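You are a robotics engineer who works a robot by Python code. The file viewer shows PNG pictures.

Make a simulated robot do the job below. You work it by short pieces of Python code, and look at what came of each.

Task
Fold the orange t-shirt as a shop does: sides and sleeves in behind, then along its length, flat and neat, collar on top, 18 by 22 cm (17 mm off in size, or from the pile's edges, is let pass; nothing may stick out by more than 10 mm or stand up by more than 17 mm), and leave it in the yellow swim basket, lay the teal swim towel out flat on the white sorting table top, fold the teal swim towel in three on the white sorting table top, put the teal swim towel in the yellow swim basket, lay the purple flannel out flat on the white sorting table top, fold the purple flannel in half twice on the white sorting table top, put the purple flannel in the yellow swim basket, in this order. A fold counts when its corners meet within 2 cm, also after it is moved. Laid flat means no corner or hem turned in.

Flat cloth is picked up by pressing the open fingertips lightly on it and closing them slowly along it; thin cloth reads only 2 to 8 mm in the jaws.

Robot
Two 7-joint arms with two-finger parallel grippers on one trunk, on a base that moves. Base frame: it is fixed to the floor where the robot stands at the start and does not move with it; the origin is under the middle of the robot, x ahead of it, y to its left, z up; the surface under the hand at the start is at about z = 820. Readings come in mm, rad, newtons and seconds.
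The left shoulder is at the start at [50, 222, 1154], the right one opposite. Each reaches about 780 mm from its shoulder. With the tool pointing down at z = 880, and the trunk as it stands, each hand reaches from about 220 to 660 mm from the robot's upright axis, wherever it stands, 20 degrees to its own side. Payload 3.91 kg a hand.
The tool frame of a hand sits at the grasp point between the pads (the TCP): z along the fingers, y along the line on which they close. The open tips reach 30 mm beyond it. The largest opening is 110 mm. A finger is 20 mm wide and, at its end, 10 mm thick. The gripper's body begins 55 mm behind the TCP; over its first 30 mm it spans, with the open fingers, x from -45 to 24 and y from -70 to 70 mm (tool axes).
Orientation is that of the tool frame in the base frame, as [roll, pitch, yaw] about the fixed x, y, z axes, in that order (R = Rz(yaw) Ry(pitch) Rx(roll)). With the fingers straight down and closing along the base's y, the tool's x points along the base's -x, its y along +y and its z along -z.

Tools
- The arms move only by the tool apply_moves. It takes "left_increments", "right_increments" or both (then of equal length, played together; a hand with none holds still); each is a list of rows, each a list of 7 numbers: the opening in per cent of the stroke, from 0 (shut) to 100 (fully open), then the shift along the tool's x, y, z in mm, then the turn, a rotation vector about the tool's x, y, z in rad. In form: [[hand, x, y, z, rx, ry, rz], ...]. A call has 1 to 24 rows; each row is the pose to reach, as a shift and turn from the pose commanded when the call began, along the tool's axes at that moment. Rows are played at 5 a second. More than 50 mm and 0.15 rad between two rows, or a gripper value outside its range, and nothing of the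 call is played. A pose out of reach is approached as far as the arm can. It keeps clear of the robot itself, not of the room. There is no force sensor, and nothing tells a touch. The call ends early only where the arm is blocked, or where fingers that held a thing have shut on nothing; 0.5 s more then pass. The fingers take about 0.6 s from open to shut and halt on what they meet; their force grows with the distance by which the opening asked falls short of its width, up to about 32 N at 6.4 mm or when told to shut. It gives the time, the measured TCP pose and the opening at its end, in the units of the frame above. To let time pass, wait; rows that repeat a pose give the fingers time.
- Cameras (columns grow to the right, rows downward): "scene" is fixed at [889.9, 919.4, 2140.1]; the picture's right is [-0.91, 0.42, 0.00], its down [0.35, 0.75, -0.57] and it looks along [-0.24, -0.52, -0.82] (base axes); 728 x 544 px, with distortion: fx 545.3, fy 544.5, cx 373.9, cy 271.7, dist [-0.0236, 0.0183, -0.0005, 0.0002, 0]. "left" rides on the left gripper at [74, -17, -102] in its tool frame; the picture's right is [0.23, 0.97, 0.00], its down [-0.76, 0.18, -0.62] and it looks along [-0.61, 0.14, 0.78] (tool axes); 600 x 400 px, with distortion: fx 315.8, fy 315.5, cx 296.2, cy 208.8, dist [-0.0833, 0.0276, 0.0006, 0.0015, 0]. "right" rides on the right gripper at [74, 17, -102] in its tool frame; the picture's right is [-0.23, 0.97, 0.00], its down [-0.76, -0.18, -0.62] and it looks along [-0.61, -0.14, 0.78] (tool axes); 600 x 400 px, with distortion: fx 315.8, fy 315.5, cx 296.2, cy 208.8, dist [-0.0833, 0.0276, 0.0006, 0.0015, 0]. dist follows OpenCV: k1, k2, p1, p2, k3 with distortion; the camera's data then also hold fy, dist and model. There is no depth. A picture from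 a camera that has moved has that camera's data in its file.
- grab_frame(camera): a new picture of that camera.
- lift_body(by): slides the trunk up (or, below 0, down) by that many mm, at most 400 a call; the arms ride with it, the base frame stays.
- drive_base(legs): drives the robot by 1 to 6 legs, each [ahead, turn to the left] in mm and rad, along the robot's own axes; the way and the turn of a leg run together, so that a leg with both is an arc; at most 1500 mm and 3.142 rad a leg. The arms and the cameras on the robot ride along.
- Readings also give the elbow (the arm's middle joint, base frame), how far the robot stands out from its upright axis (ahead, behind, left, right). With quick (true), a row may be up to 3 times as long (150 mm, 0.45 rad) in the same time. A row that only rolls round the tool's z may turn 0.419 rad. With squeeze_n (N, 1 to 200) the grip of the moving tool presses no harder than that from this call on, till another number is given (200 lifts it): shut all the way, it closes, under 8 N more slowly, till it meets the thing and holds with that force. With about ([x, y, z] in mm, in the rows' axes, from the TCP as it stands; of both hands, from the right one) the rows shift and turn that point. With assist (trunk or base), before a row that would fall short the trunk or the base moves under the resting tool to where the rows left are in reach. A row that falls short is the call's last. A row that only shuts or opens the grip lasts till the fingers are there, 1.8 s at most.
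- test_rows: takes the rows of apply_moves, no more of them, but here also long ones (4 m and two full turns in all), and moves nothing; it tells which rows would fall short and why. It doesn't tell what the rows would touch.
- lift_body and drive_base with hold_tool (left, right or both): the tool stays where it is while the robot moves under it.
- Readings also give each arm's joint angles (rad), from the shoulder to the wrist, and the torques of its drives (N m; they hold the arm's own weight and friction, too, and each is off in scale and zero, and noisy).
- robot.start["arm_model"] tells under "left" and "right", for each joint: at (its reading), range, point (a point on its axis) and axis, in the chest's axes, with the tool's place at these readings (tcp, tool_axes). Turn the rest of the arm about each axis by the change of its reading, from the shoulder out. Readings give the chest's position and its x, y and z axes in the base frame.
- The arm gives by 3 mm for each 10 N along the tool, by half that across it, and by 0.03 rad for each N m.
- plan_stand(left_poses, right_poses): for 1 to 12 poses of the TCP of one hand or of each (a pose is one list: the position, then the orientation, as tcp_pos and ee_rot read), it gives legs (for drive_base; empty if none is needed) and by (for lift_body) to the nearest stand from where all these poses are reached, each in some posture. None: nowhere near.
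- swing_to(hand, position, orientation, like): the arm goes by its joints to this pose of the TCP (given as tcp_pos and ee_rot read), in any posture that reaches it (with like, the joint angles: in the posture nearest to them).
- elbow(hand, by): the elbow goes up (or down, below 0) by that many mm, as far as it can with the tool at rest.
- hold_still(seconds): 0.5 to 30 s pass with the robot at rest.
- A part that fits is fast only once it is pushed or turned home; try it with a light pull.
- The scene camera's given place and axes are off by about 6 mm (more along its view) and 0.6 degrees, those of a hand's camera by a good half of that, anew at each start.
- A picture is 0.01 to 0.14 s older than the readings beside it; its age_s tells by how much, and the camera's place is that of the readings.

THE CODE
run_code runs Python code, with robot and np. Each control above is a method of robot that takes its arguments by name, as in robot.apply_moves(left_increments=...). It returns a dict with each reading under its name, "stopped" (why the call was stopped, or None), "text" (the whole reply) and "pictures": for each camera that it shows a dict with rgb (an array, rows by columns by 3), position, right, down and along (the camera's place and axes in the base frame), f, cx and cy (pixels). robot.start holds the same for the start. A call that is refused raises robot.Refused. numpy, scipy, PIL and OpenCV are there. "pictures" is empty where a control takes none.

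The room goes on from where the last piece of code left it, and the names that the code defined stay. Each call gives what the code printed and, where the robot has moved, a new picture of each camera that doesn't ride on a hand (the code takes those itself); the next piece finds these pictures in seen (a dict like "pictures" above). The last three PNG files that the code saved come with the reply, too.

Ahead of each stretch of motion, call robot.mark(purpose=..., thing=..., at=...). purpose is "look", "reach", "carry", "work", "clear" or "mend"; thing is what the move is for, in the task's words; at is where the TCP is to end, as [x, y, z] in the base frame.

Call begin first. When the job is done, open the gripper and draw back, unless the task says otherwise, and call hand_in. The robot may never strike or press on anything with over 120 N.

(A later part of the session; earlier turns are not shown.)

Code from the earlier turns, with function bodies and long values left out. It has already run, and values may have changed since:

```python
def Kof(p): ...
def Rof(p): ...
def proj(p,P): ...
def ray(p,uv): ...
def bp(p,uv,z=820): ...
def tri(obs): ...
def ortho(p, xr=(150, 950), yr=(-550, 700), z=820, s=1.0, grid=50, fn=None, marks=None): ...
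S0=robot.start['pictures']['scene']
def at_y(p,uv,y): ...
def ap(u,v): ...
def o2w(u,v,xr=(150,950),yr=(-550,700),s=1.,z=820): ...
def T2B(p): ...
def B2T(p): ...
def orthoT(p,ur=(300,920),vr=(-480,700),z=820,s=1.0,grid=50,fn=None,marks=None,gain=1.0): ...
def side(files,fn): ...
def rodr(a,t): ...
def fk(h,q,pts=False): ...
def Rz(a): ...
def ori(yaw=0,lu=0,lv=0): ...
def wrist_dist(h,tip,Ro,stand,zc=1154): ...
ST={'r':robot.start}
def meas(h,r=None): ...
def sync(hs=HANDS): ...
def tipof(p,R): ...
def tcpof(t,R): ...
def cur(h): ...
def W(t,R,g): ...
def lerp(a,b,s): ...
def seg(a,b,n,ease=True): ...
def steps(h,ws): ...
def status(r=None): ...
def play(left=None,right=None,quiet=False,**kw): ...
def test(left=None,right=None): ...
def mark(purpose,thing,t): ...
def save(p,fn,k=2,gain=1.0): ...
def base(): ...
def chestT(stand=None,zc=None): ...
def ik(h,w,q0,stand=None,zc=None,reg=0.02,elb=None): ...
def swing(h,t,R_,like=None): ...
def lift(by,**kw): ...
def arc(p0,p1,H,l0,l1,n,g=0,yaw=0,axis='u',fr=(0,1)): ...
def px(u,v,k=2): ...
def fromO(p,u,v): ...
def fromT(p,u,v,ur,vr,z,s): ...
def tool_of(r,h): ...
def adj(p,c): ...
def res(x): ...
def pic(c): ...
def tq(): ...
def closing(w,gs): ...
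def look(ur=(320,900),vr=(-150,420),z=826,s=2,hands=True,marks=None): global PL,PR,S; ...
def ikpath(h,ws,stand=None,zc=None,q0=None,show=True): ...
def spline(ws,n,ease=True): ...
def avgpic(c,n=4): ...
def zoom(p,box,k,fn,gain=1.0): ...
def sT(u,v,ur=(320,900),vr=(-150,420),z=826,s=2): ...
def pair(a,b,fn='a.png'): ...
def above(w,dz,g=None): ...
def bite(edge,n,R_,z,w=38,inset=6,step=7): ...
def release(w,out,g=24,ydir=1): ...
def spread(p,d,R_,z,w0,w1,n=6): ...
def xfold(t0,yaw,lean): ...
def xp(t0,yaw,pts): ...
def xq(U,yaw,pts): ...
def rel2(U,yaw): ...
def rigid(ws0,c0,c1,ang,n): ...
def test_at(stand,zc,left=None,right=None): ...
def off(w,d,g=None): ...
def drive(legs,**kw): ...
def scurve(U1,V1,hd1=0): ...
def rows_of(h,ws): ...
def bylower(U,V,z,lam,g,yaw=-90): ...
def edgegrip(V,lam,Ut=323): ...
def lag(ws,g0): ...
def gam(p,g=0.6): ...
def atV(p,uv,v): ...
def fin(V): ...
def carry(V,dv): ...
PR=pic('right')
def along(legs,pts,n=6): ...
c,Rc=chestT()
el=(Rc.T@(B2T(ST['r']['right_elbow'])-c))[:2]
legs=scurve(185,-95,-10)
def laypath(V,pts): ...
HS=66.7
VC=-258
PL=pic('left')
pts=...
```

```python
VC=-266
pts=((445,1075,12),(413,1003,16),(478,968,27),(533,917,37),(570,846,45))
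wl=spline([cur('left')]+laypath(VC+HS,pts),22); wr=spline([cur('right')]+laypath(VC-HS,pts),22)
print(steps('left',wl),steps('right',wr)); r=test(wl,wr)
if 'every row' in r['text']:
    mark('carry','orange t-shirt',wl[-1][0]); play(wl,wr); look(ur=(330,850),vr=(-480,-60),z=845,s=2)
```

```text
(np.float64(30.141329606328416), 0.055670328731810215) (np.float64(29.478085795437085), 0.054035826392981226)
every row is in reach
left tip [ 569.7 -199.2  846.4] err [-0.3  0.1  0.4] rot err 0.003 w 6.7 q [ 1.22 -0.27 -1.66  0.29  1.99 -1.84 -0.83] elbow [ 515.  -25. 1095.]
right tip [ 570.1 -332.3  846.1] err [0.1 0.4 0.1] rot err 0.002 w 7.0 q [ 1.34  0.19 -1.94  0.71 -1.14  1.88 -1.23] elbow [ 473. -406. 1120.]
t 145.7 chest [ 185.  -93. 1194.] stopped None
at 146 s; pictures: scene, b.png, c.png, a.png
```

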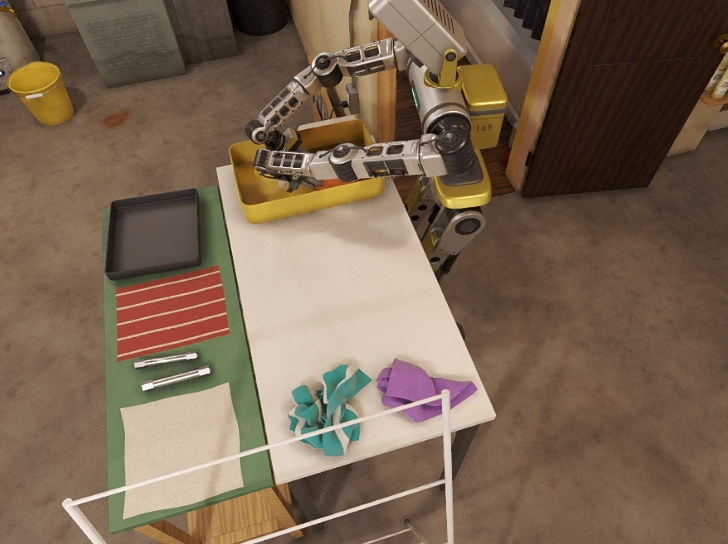

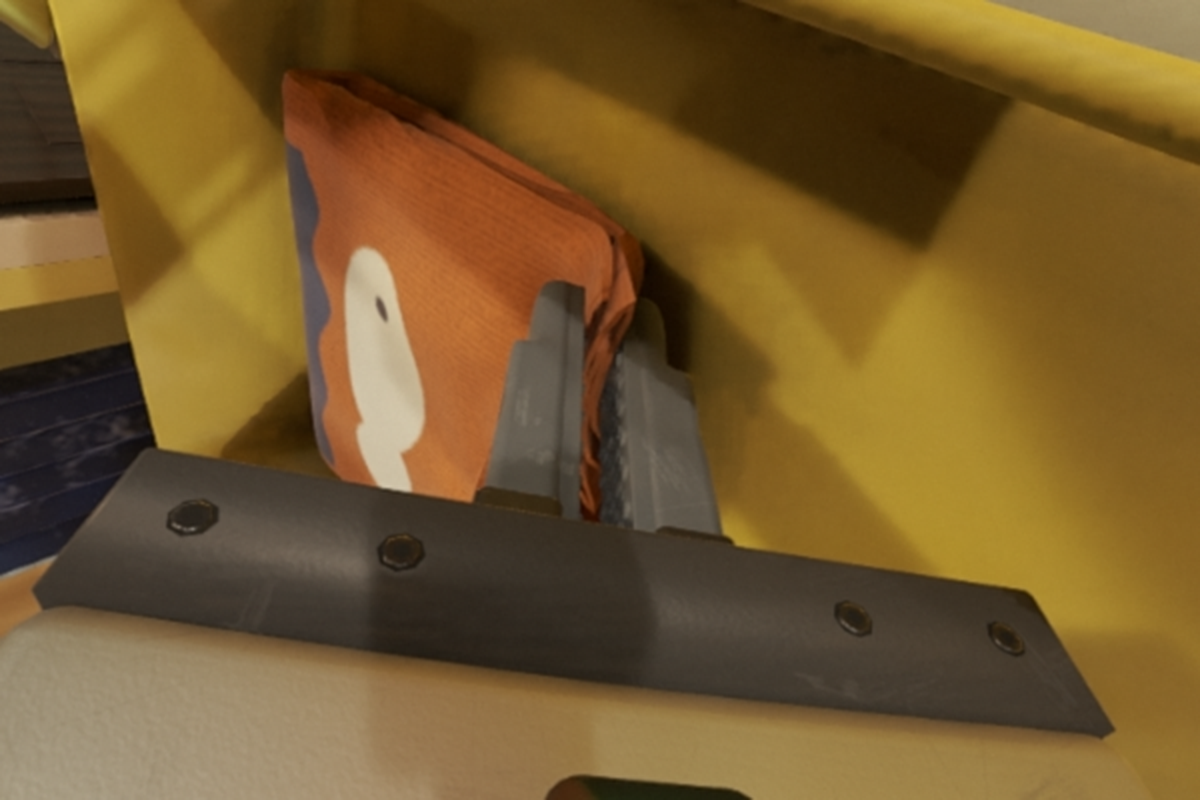

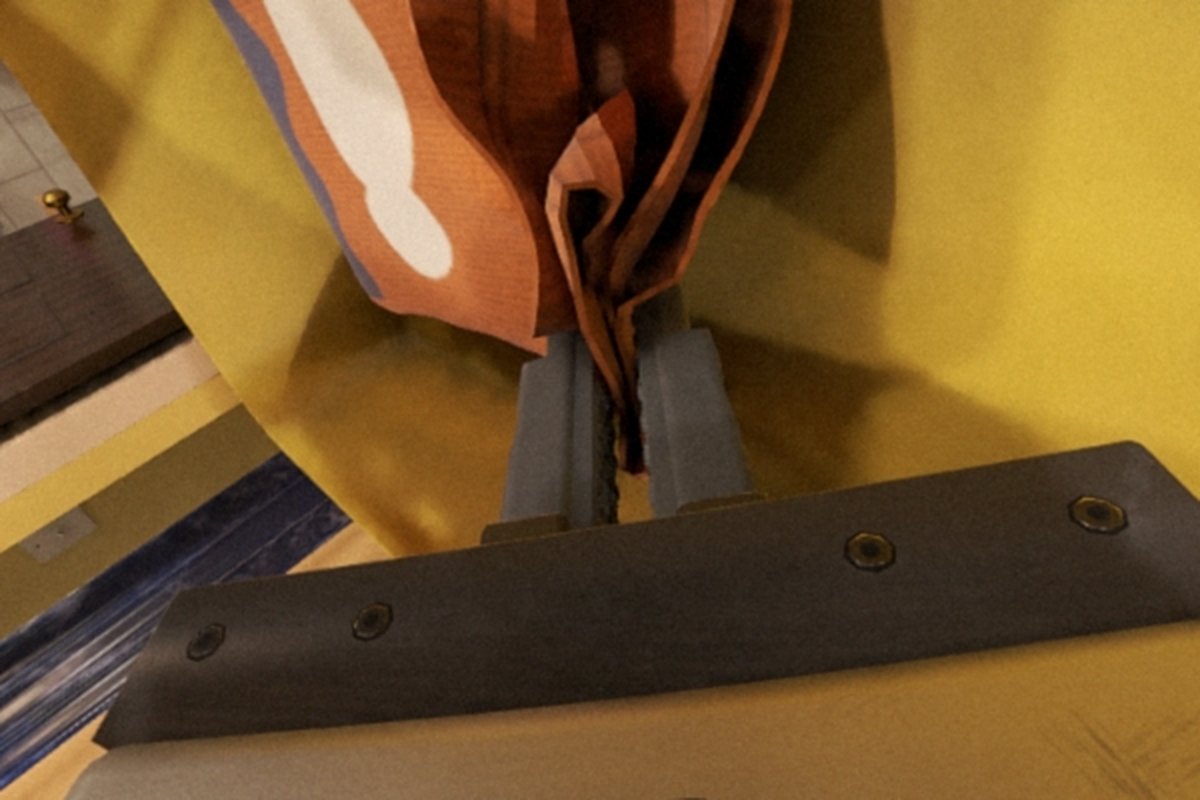

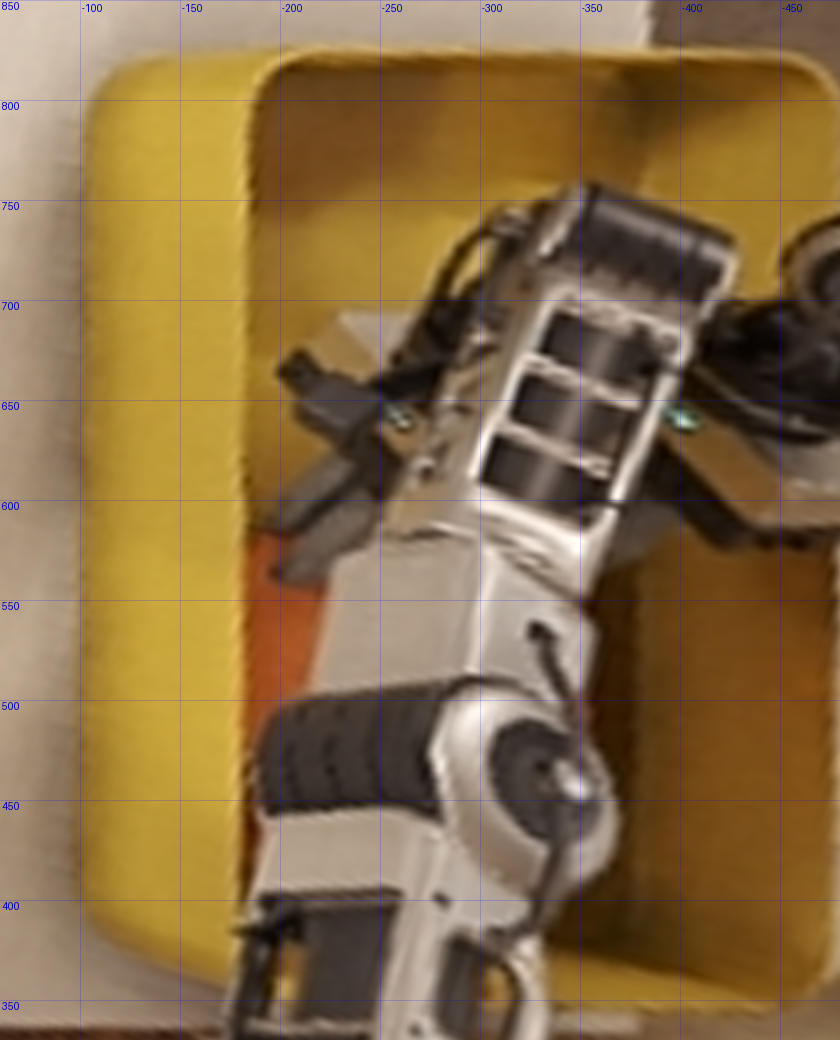

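```python
def rel3(V): return [W((u,V,z),ori(-90,l),g) for u,z,l,g in ((567,845,45,0),(563,848,45,13),(564,850,44,26),(578,851,40,26),(594,851,35,26),(610,853,30,26),(624,860,24,26),(630,878,18,30),(622,905,12,50),(600,935,6,80),(575,955,2,108),(560,962,0,108))]
wl=rel3(VC+HS); wr=rel3(VC-HS); r=test(wl,wr)
if 'every row' in r['text']:
    mark('clear','orange t-shirt',wl[-1][0]); play(wl,wr); look(ur=(330,850),vr=(-480,-60),z=845,s=2)
```

```text
every row is in reach
left tip [ 559.7 -199.6  962. ] err [-0.3 -0.3  0. ] rot err 0.003 w 107.7 q [ 1.7   0.13 -1.75  1.65  1.68 -1.4   0.1 ] elbow [ 567.   86. 1228.]
right tip [ 560.1 -332.8  962.3] err [ 0.1 -0.1  0.3] rot err 0.003 w 107.7 q [ 1.8   0.78 -1.9   1.94 -1.47  1.36 -0.62] elbow [ 381. -551. 1240.]
t 149.4 chest [ 185.  -94. 1195.] stopped None
at 149 s; pictures: scene, b.png, c.png, a.png
```

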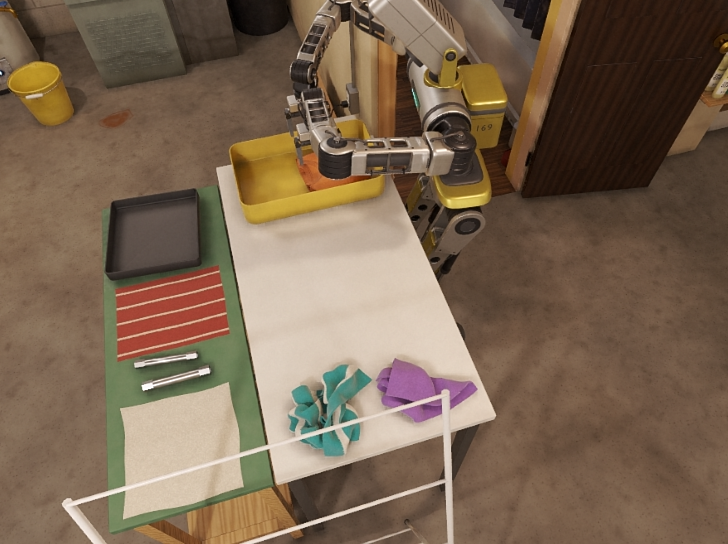

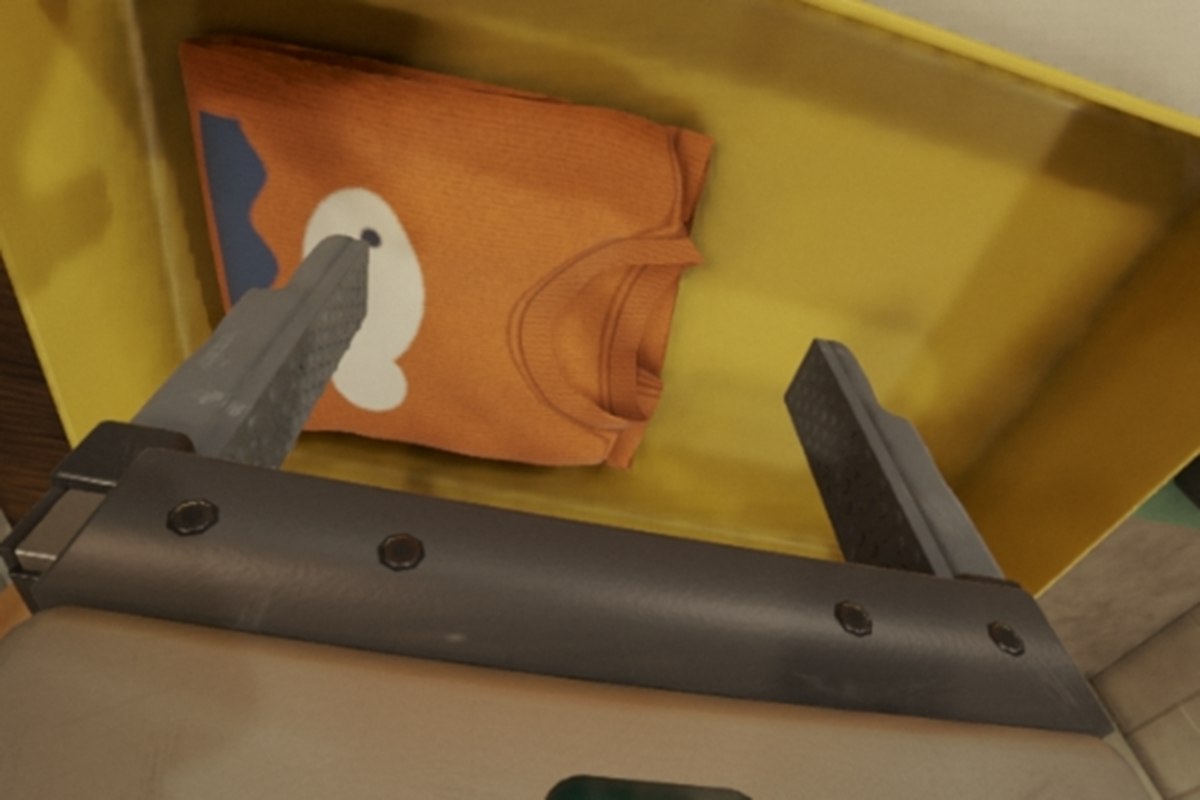

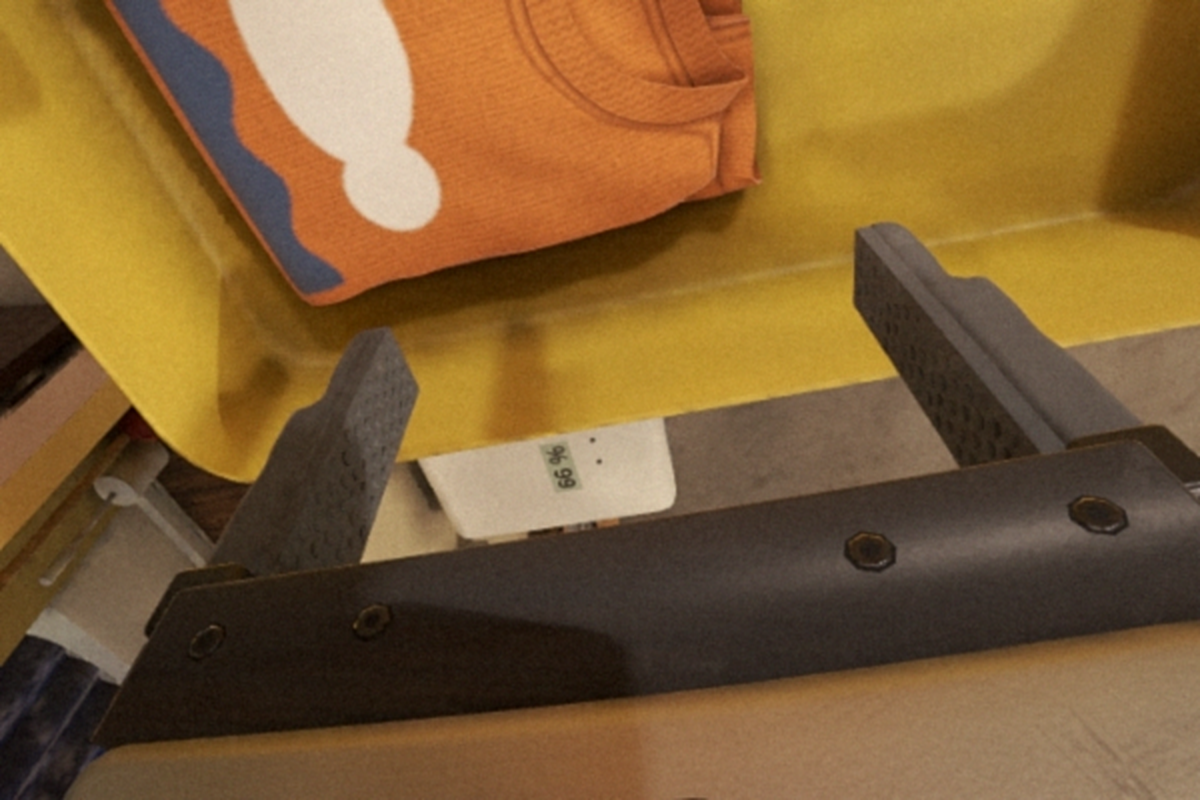

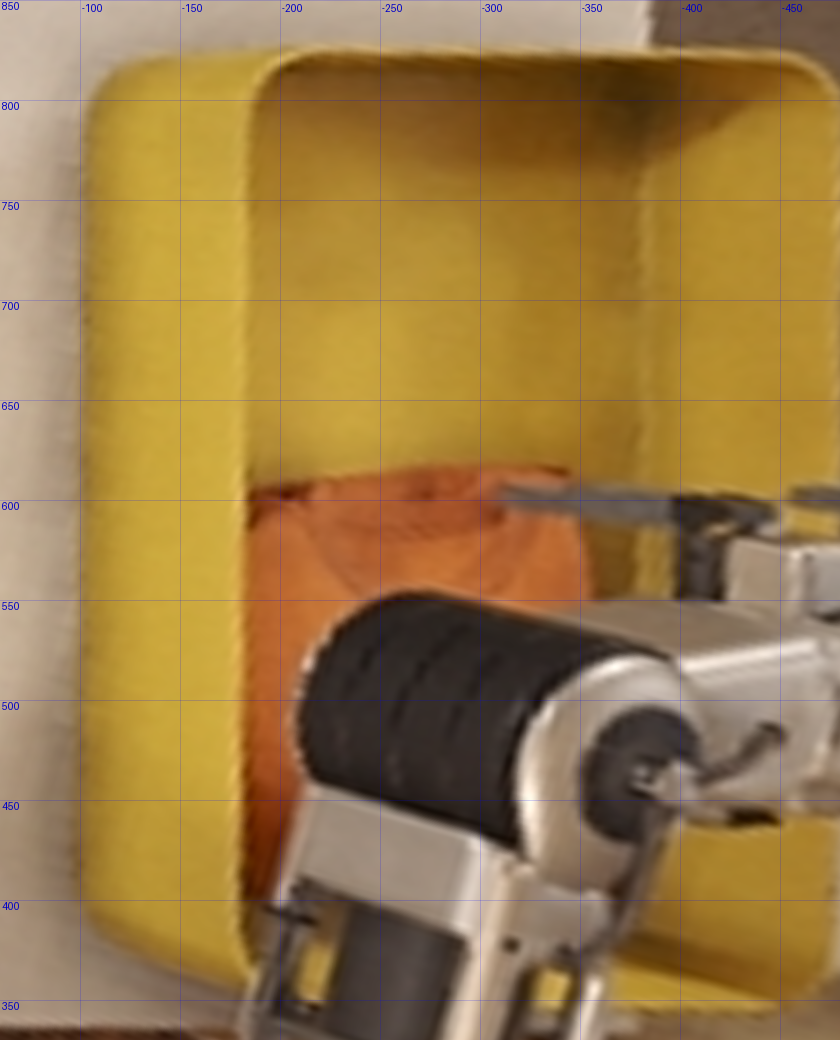

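```python
PL=avgpic('left'); PR=avgpic('right')
for nm,a,b in (('R hem corner',(629,468),(760,183)),('R neck',(648,419),(746,76)),('R shoulder seam',(608,460),(712,180)),('tail notch',(395,361),(405,143)),('tail notch2',(331,378),(343,162))):
    X,e=tri([(PL,px(*a)),(PR,px(*b))]); print(nm,B2T(X).round(1),np.round(e,1))
def sweep(ps,ur,vr,zs,s=1.0,win=13):
    from scipy.ndimage import uniform_filter,gaussian_filter
    best=None
    costs=[]
    for z in zs:
        ims=[orthoT(p,ur=ur,vr=vr,z=z,s=s).astype(float).mean(2) for p in ps]
        ims=[np.log(i+8) for i in ims]; ims=[gaussian_filter(i,0.7)-gaussian_filter(i,4) for i in ims]
        a,b=ims; n=uniform_filter(a*b,win)/np.sqrt(uniform_filter(a*a,win)*uniform_filter(b*b,win)+1e-9)
        costs.append(n)
    C=np.array(costs); C=gaussian_filter(C,(0.7,3,3)); return np.array(zs)[C.argmax(0)],C.max(0)
pair(dict(p=PL,ur=(380,650),vr=(-390,-150),z=845,s=3,grid=20,gain=1.3),dict(p=PR,ur=(380,650),vr=(-390,-150),z=845,s=3,grid=20,gain=1.1))
```

```text
R hem corner [ 618.9 -358.1  834.5] [1. 1.]
R neck [ 615.8 -314.   844. ] [0.4 0.4]
R shoulder seam [ 601.7 -349.7  840.7] [1.7 1.7]
tail notch [ 487.2 -307.7  844.1] [0.5 0.5]
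tail notch2 [ 467.8 -304.3  868.1] [3.8 3.8]
at 149 s; pictures: a.png
```

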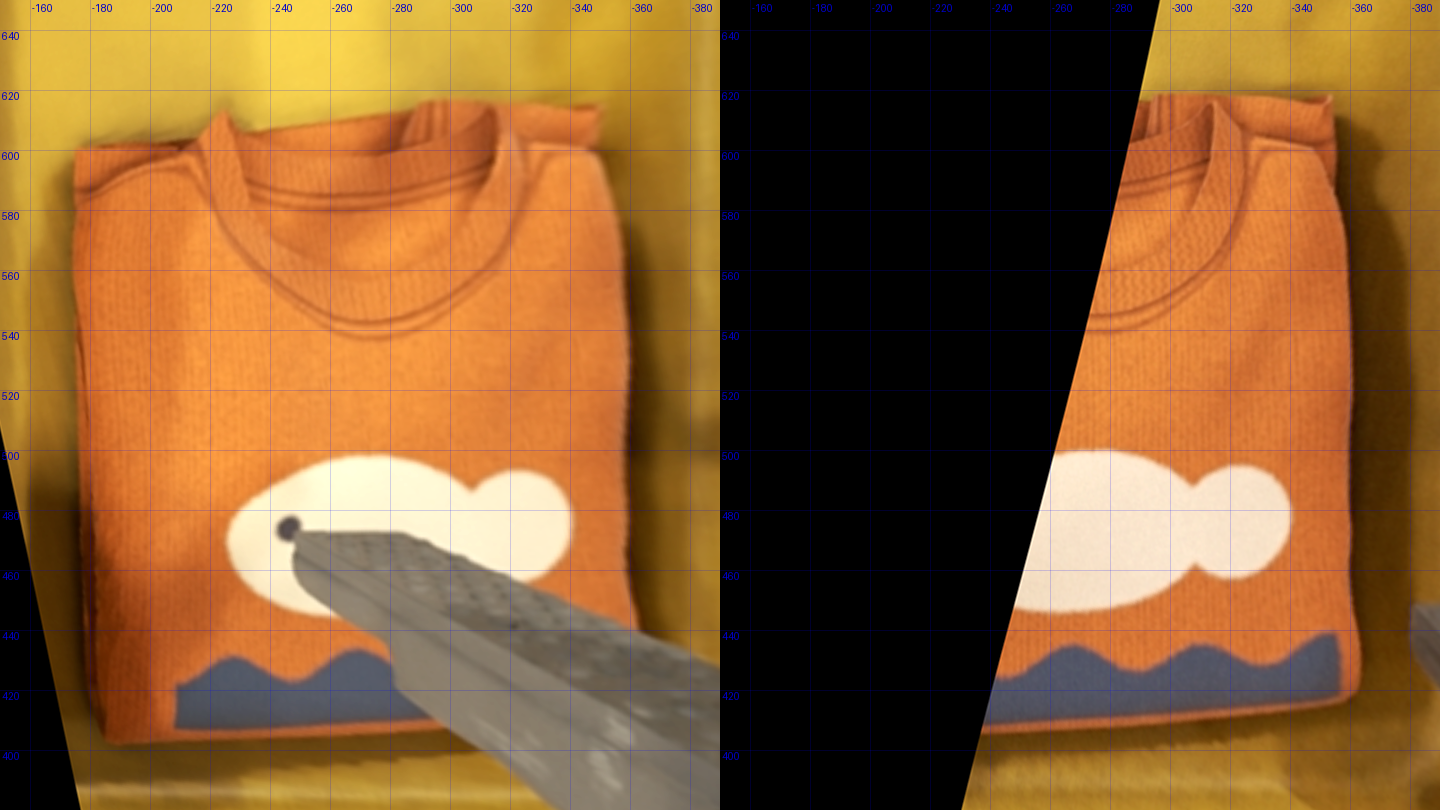

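```python
def byfront(p,R_,g):
    y=R_[:,1]*np.sign(R_[0,1]); return W(np.array(p,float)-y*g/2,R_,g)
RL=ori(-86,5.5); RR=ori(-94,5.5)
fl=(601.5,-190,825.5); fr=(613,-346,825.5)
ll=byfront(fl,RL,100); lr=byfront(fr,RR,100)
wl=spline([cur('left'),above(ll,45),above(ll,14)],8); wr=spline([cur('right'),above(lr,45),above(lr,14)],8)
r=test(wl+[ll],wr+[lr])
mark('reach','orange t-shirt',ll[0]); play(wl,wr)
PL=pic('left'); PR=pic('right')
pair(dict(p=PL,ur=(480,660),vr=(-300,-150),z=830,s=4,grid=20,gain=1.3,marks=[fl]),dict(p=PR,ur=(480,660),vr=(-400,-270),z=832,s=4,grid=20,gain=1.1,marks=[fr]))
```

```text
every row is in reach
left tip [ 551.3 -193.7  844.1] err [-0.5 -0.2 -0.2] rot err 0.006 w 101.8 q [ 1.46  0.1  -1.88  1.52  1.57 -1.24  0.09] elbow [ 566.   78. 1157.]
right tip [ 564.2 -342.6  844.2] err [ 0.9 -0.1 -0.1] rot err 0.006 w 98.8 q [ 1.57  0.68 -2.02  1.73 -1.57  1.19 -0.64] elbow [ 406. -533. 1187.]
t 151.7 chest [ 185.  -94. 1195.] stopped None
at 152 s; pictures: scene, a.png
```

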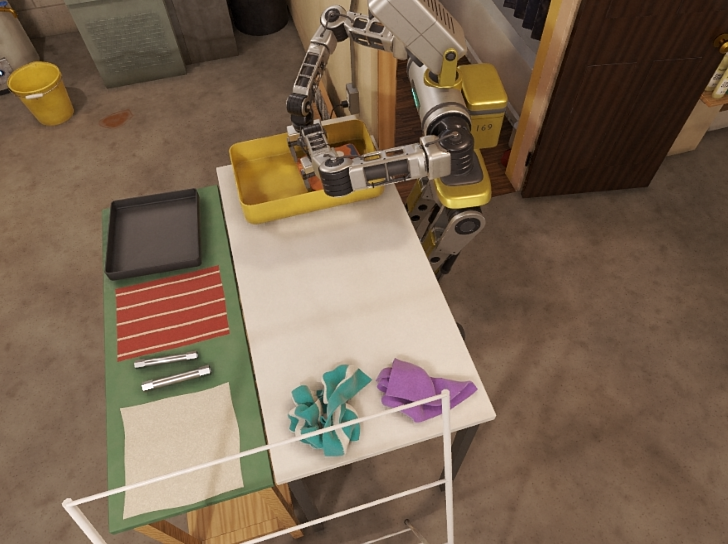

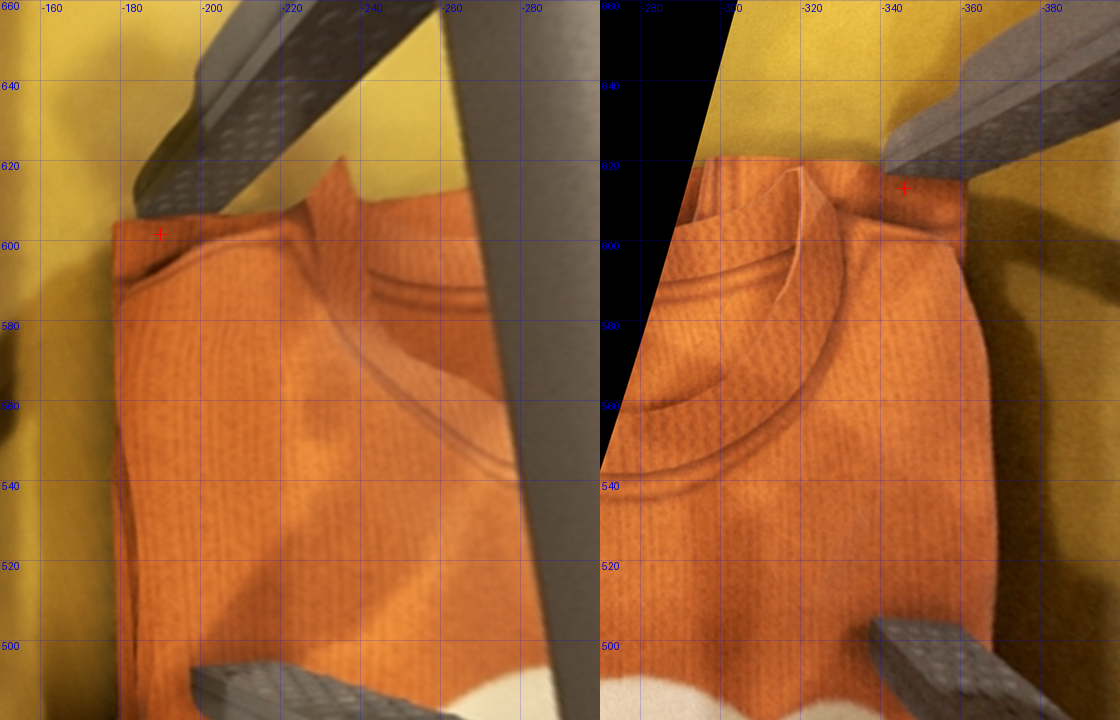

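```python
import inspect
status()
```

```text
left tip [ 551.3 -193.7  844.1] err [-0.5 -0.2 -0.2] rot err 0.006 w 101.8 q [ 1.46  0.1  -1.88  1.52  1.57 -1.24  0.09] elbow [ 566.   78. 1157.]
right tip [ 564.2 -342.6  844.2] err [ 0.9 -0.1 -0.1] rot err 0.006 w 98.8 q [ 1.57  0.68 -2.02  1.73 -1.57  1.19 -0.64] elbow [ 406. -533. 1187.]
t 151.7 chest [ 185.  -94. 1195.] stopped None
at 152 s; pictures: none, as the robot has not moved
```

```python
look(ur=(350,850),vr=(-430,-100),z=835,s=2.5)
print(ll[0],lr[0],fl,fr)
```

```text
[ 551.85142684 -193.48782369  830.28061385] [ 563.35142684 -342.51217631  830.28061385] (601.5, -190, 825.5) (613, -346, 825.5)
at 152 s; pictures: b.png, c.png, a.png
```

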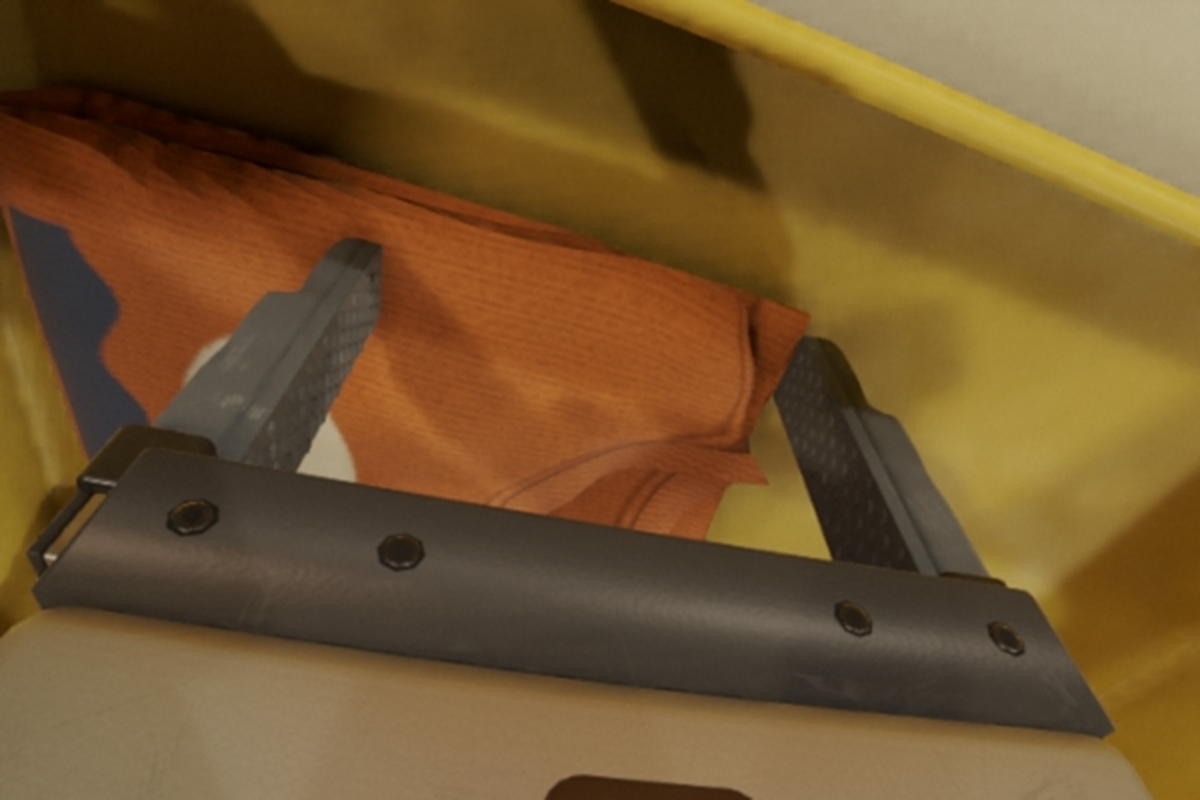

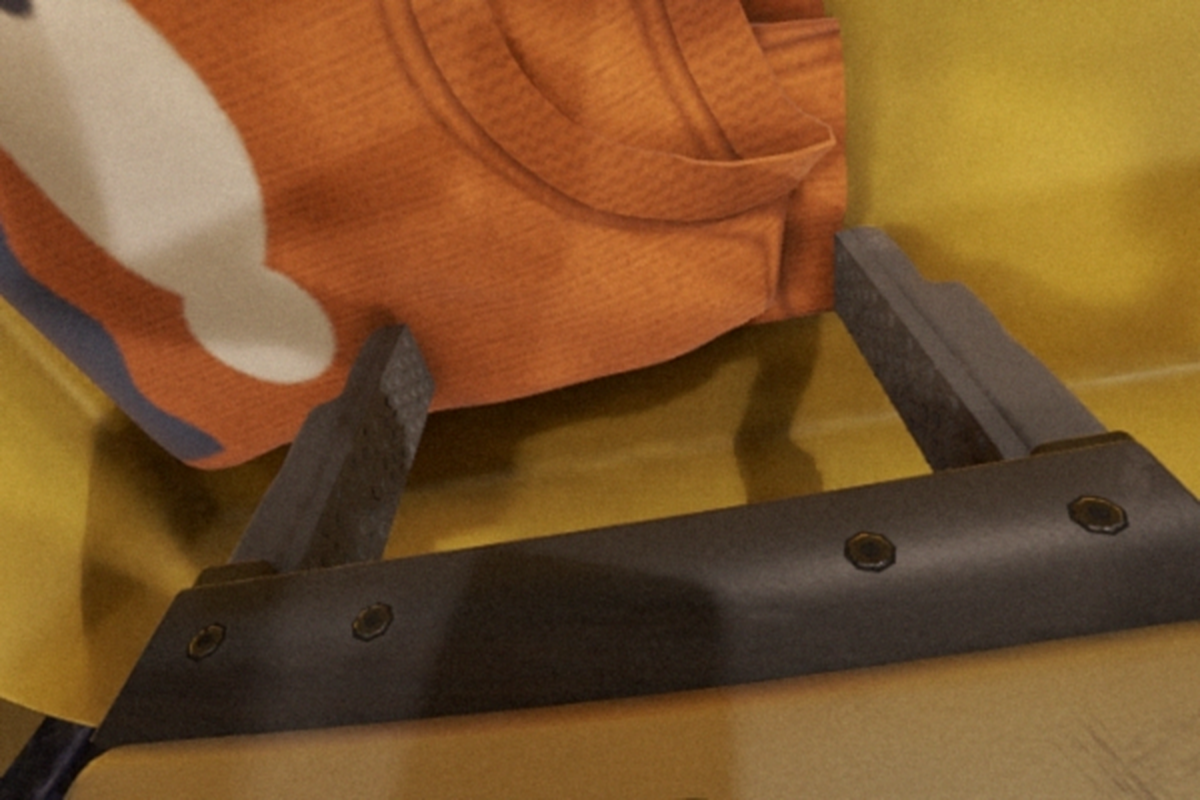

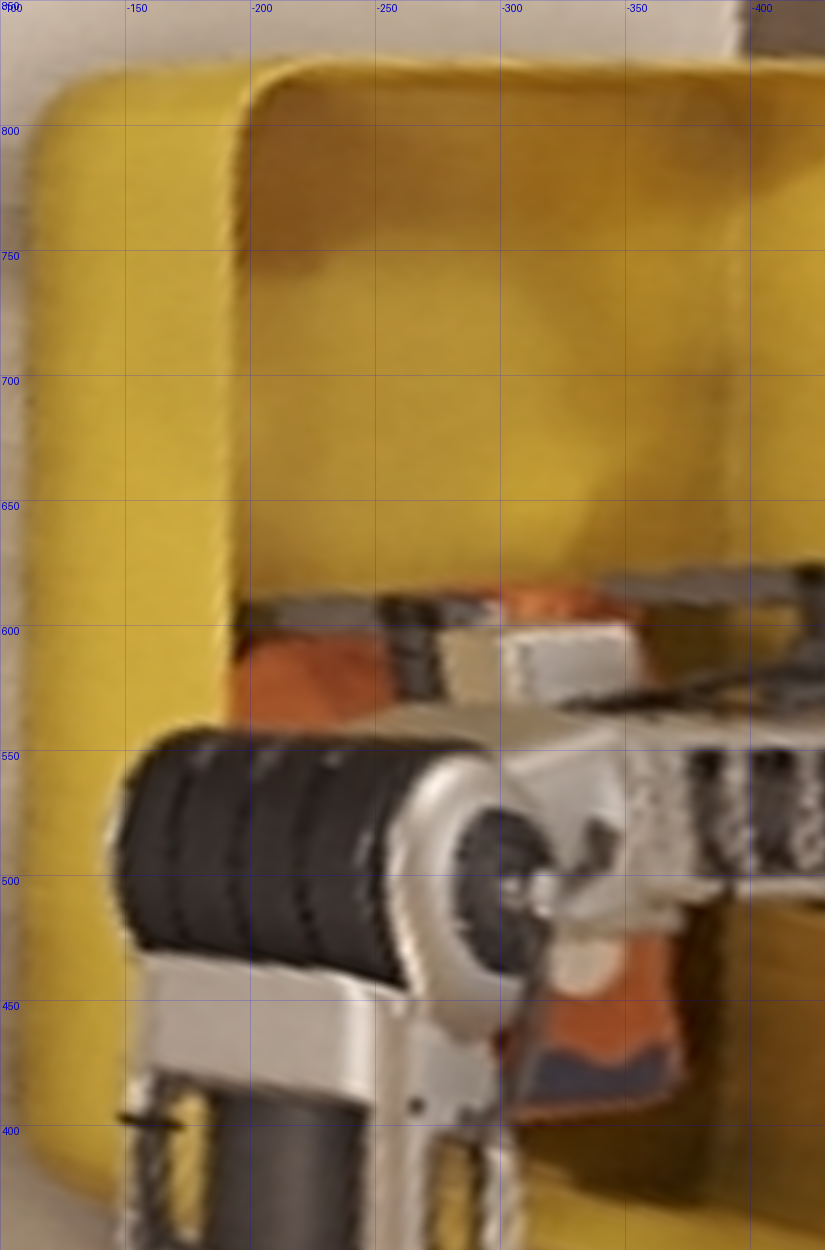

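```python
fl=(601.0,-187,825.5); fr=(615,-346,825.5)
ll=byfront(fl,RL,100); lr=byfront(fr,RR,100)
mark('work','orange t-shirt',ll[0])
play([above(ll,7),above(ll,2),ll],[above(lr,7),above(lr,2),lr])
look(ur=(350,850),vr=(-430,-100),z=835,s=2)
print(tq())
```

```text
left tip [ 551.  -191.3  832.8] err [-0.3 -0.8  2.5] rot err 0.01 w 98.8 q [ 1.44  0.1  -1.9   1.52  1.55 -1.23  0.09] elbow [ 564.   79. 1151.]
right tip [ 565.8 -342.1  832. ] err [0.4 0.4 1.7] rot err 0.009 w 98.4 q [ 1.54  0.67 -2.02  1.7  -1.58  1.17 -0.64] elbow [ 409. -531. 1180.]
t 152.8 chest [ 185.  -93. 1195.] stopped None
  tq [11.11, -0.71, 3.73, 0.83, 0.1, 0.05, 0.05] [15.89, -0.05, 5.74, 0.61, -0.21, 0.03, -0.07]
None
at 153 s; pictures: scene, b.png, c.png, a.png
```

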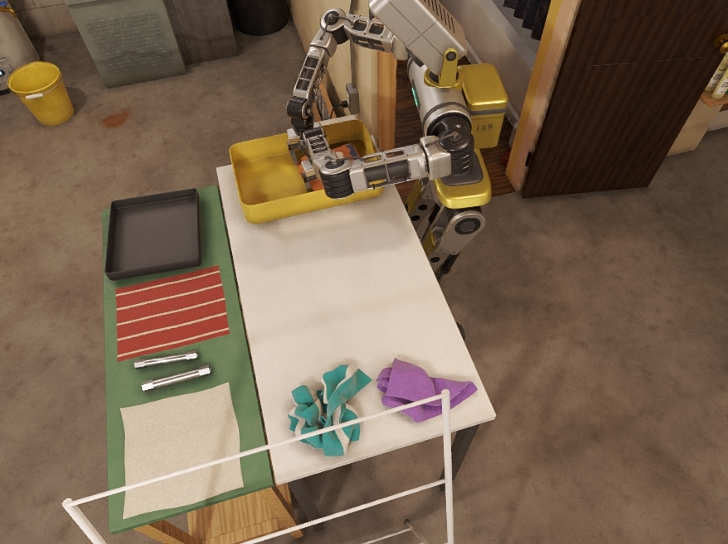

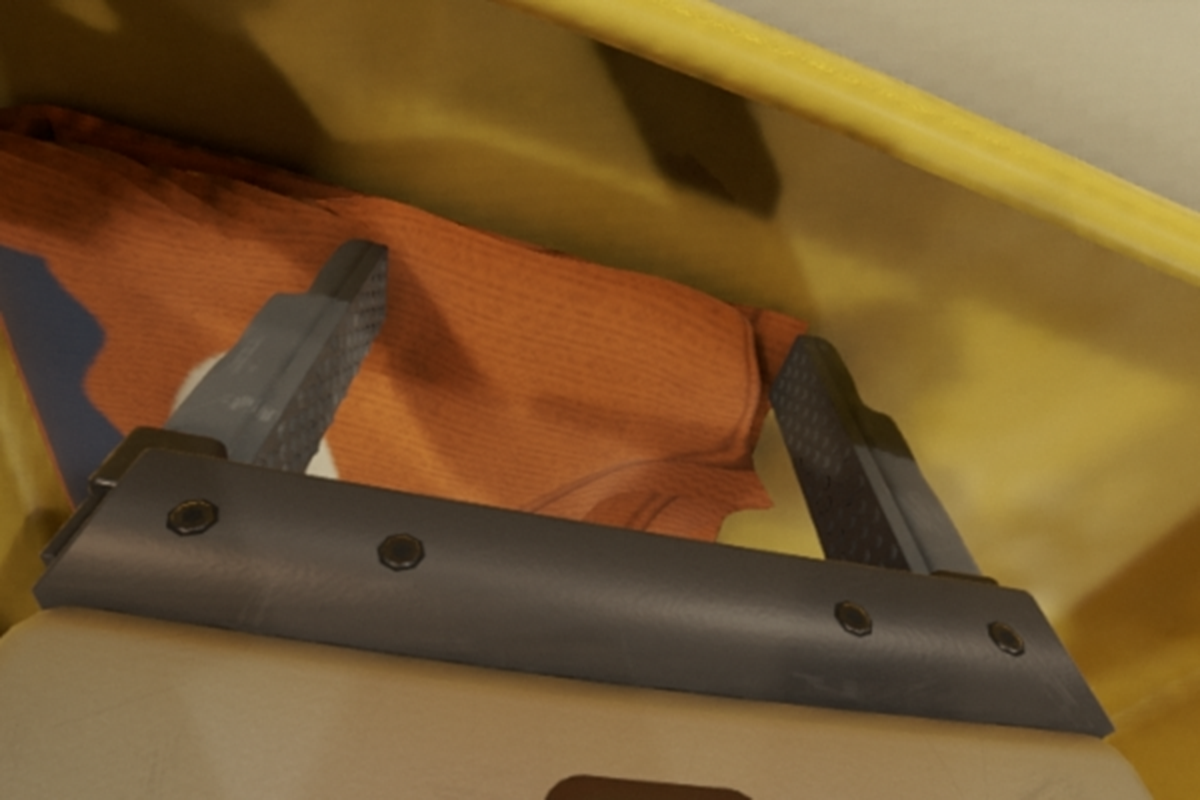

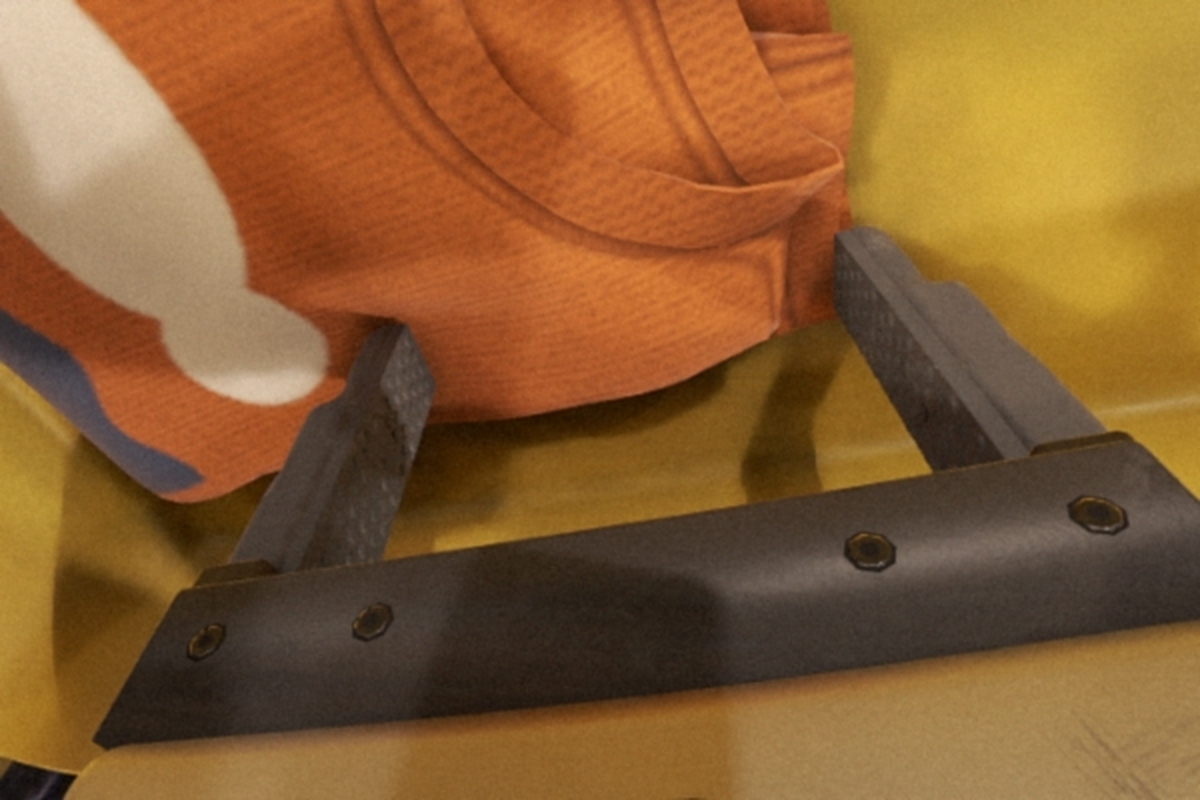

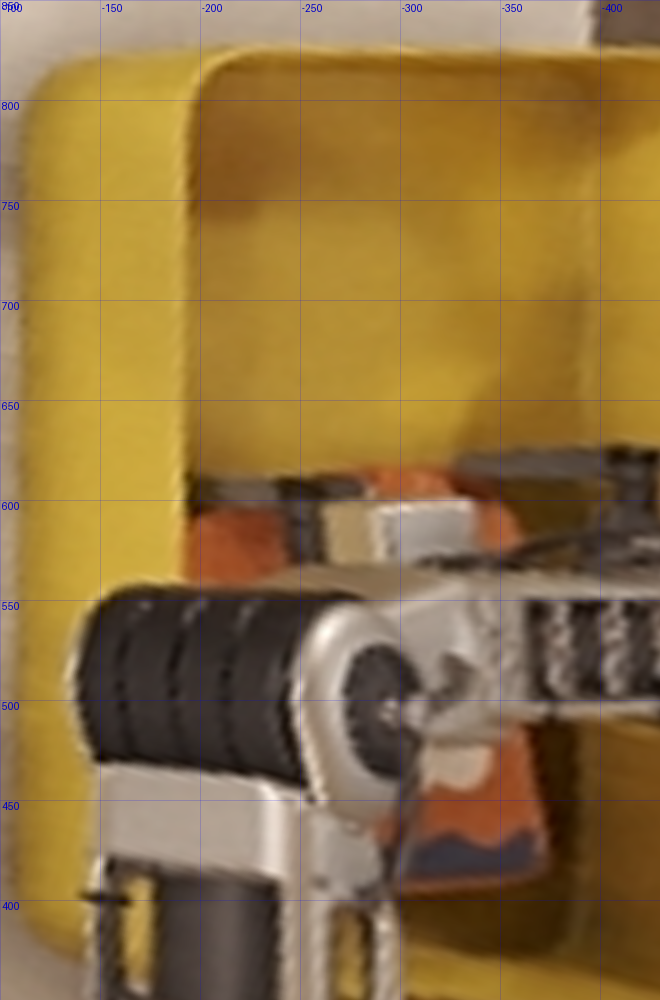

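```python
L_=lag([byfront(fl,RL,g) for g in (94.5,89)],100); R_=lag([byfront(fr,RR,g) for g in (94,88)],100)
play(L_,R_)
look(ur=(350,850),vr=(-430,-100),z=835,s=2)
```

```text
left tip [ 556.  -191.   832.3] err [-0.9 -0.9  2.6] rot err 0.007 w 87.7 q [ 1.44  0.11 -1.89  1.5   1.56 -1.23  0.06] elbow [ 564.   79. 1150.]
right tip [ 572.1 -343.   831.5] err [ 0.8 -0.1  1.8] rot err 0.008 w 86.6 q [ 1.54  0.65 -2.02  1.68 -1.58  1.17 -0.66] elbow [ 412. -527. 1179.]
t 154.1 chest [ 185.  -93. 1195.] stopped None
at 154 s; pictures: scene, b.png, c.png, a.png
```

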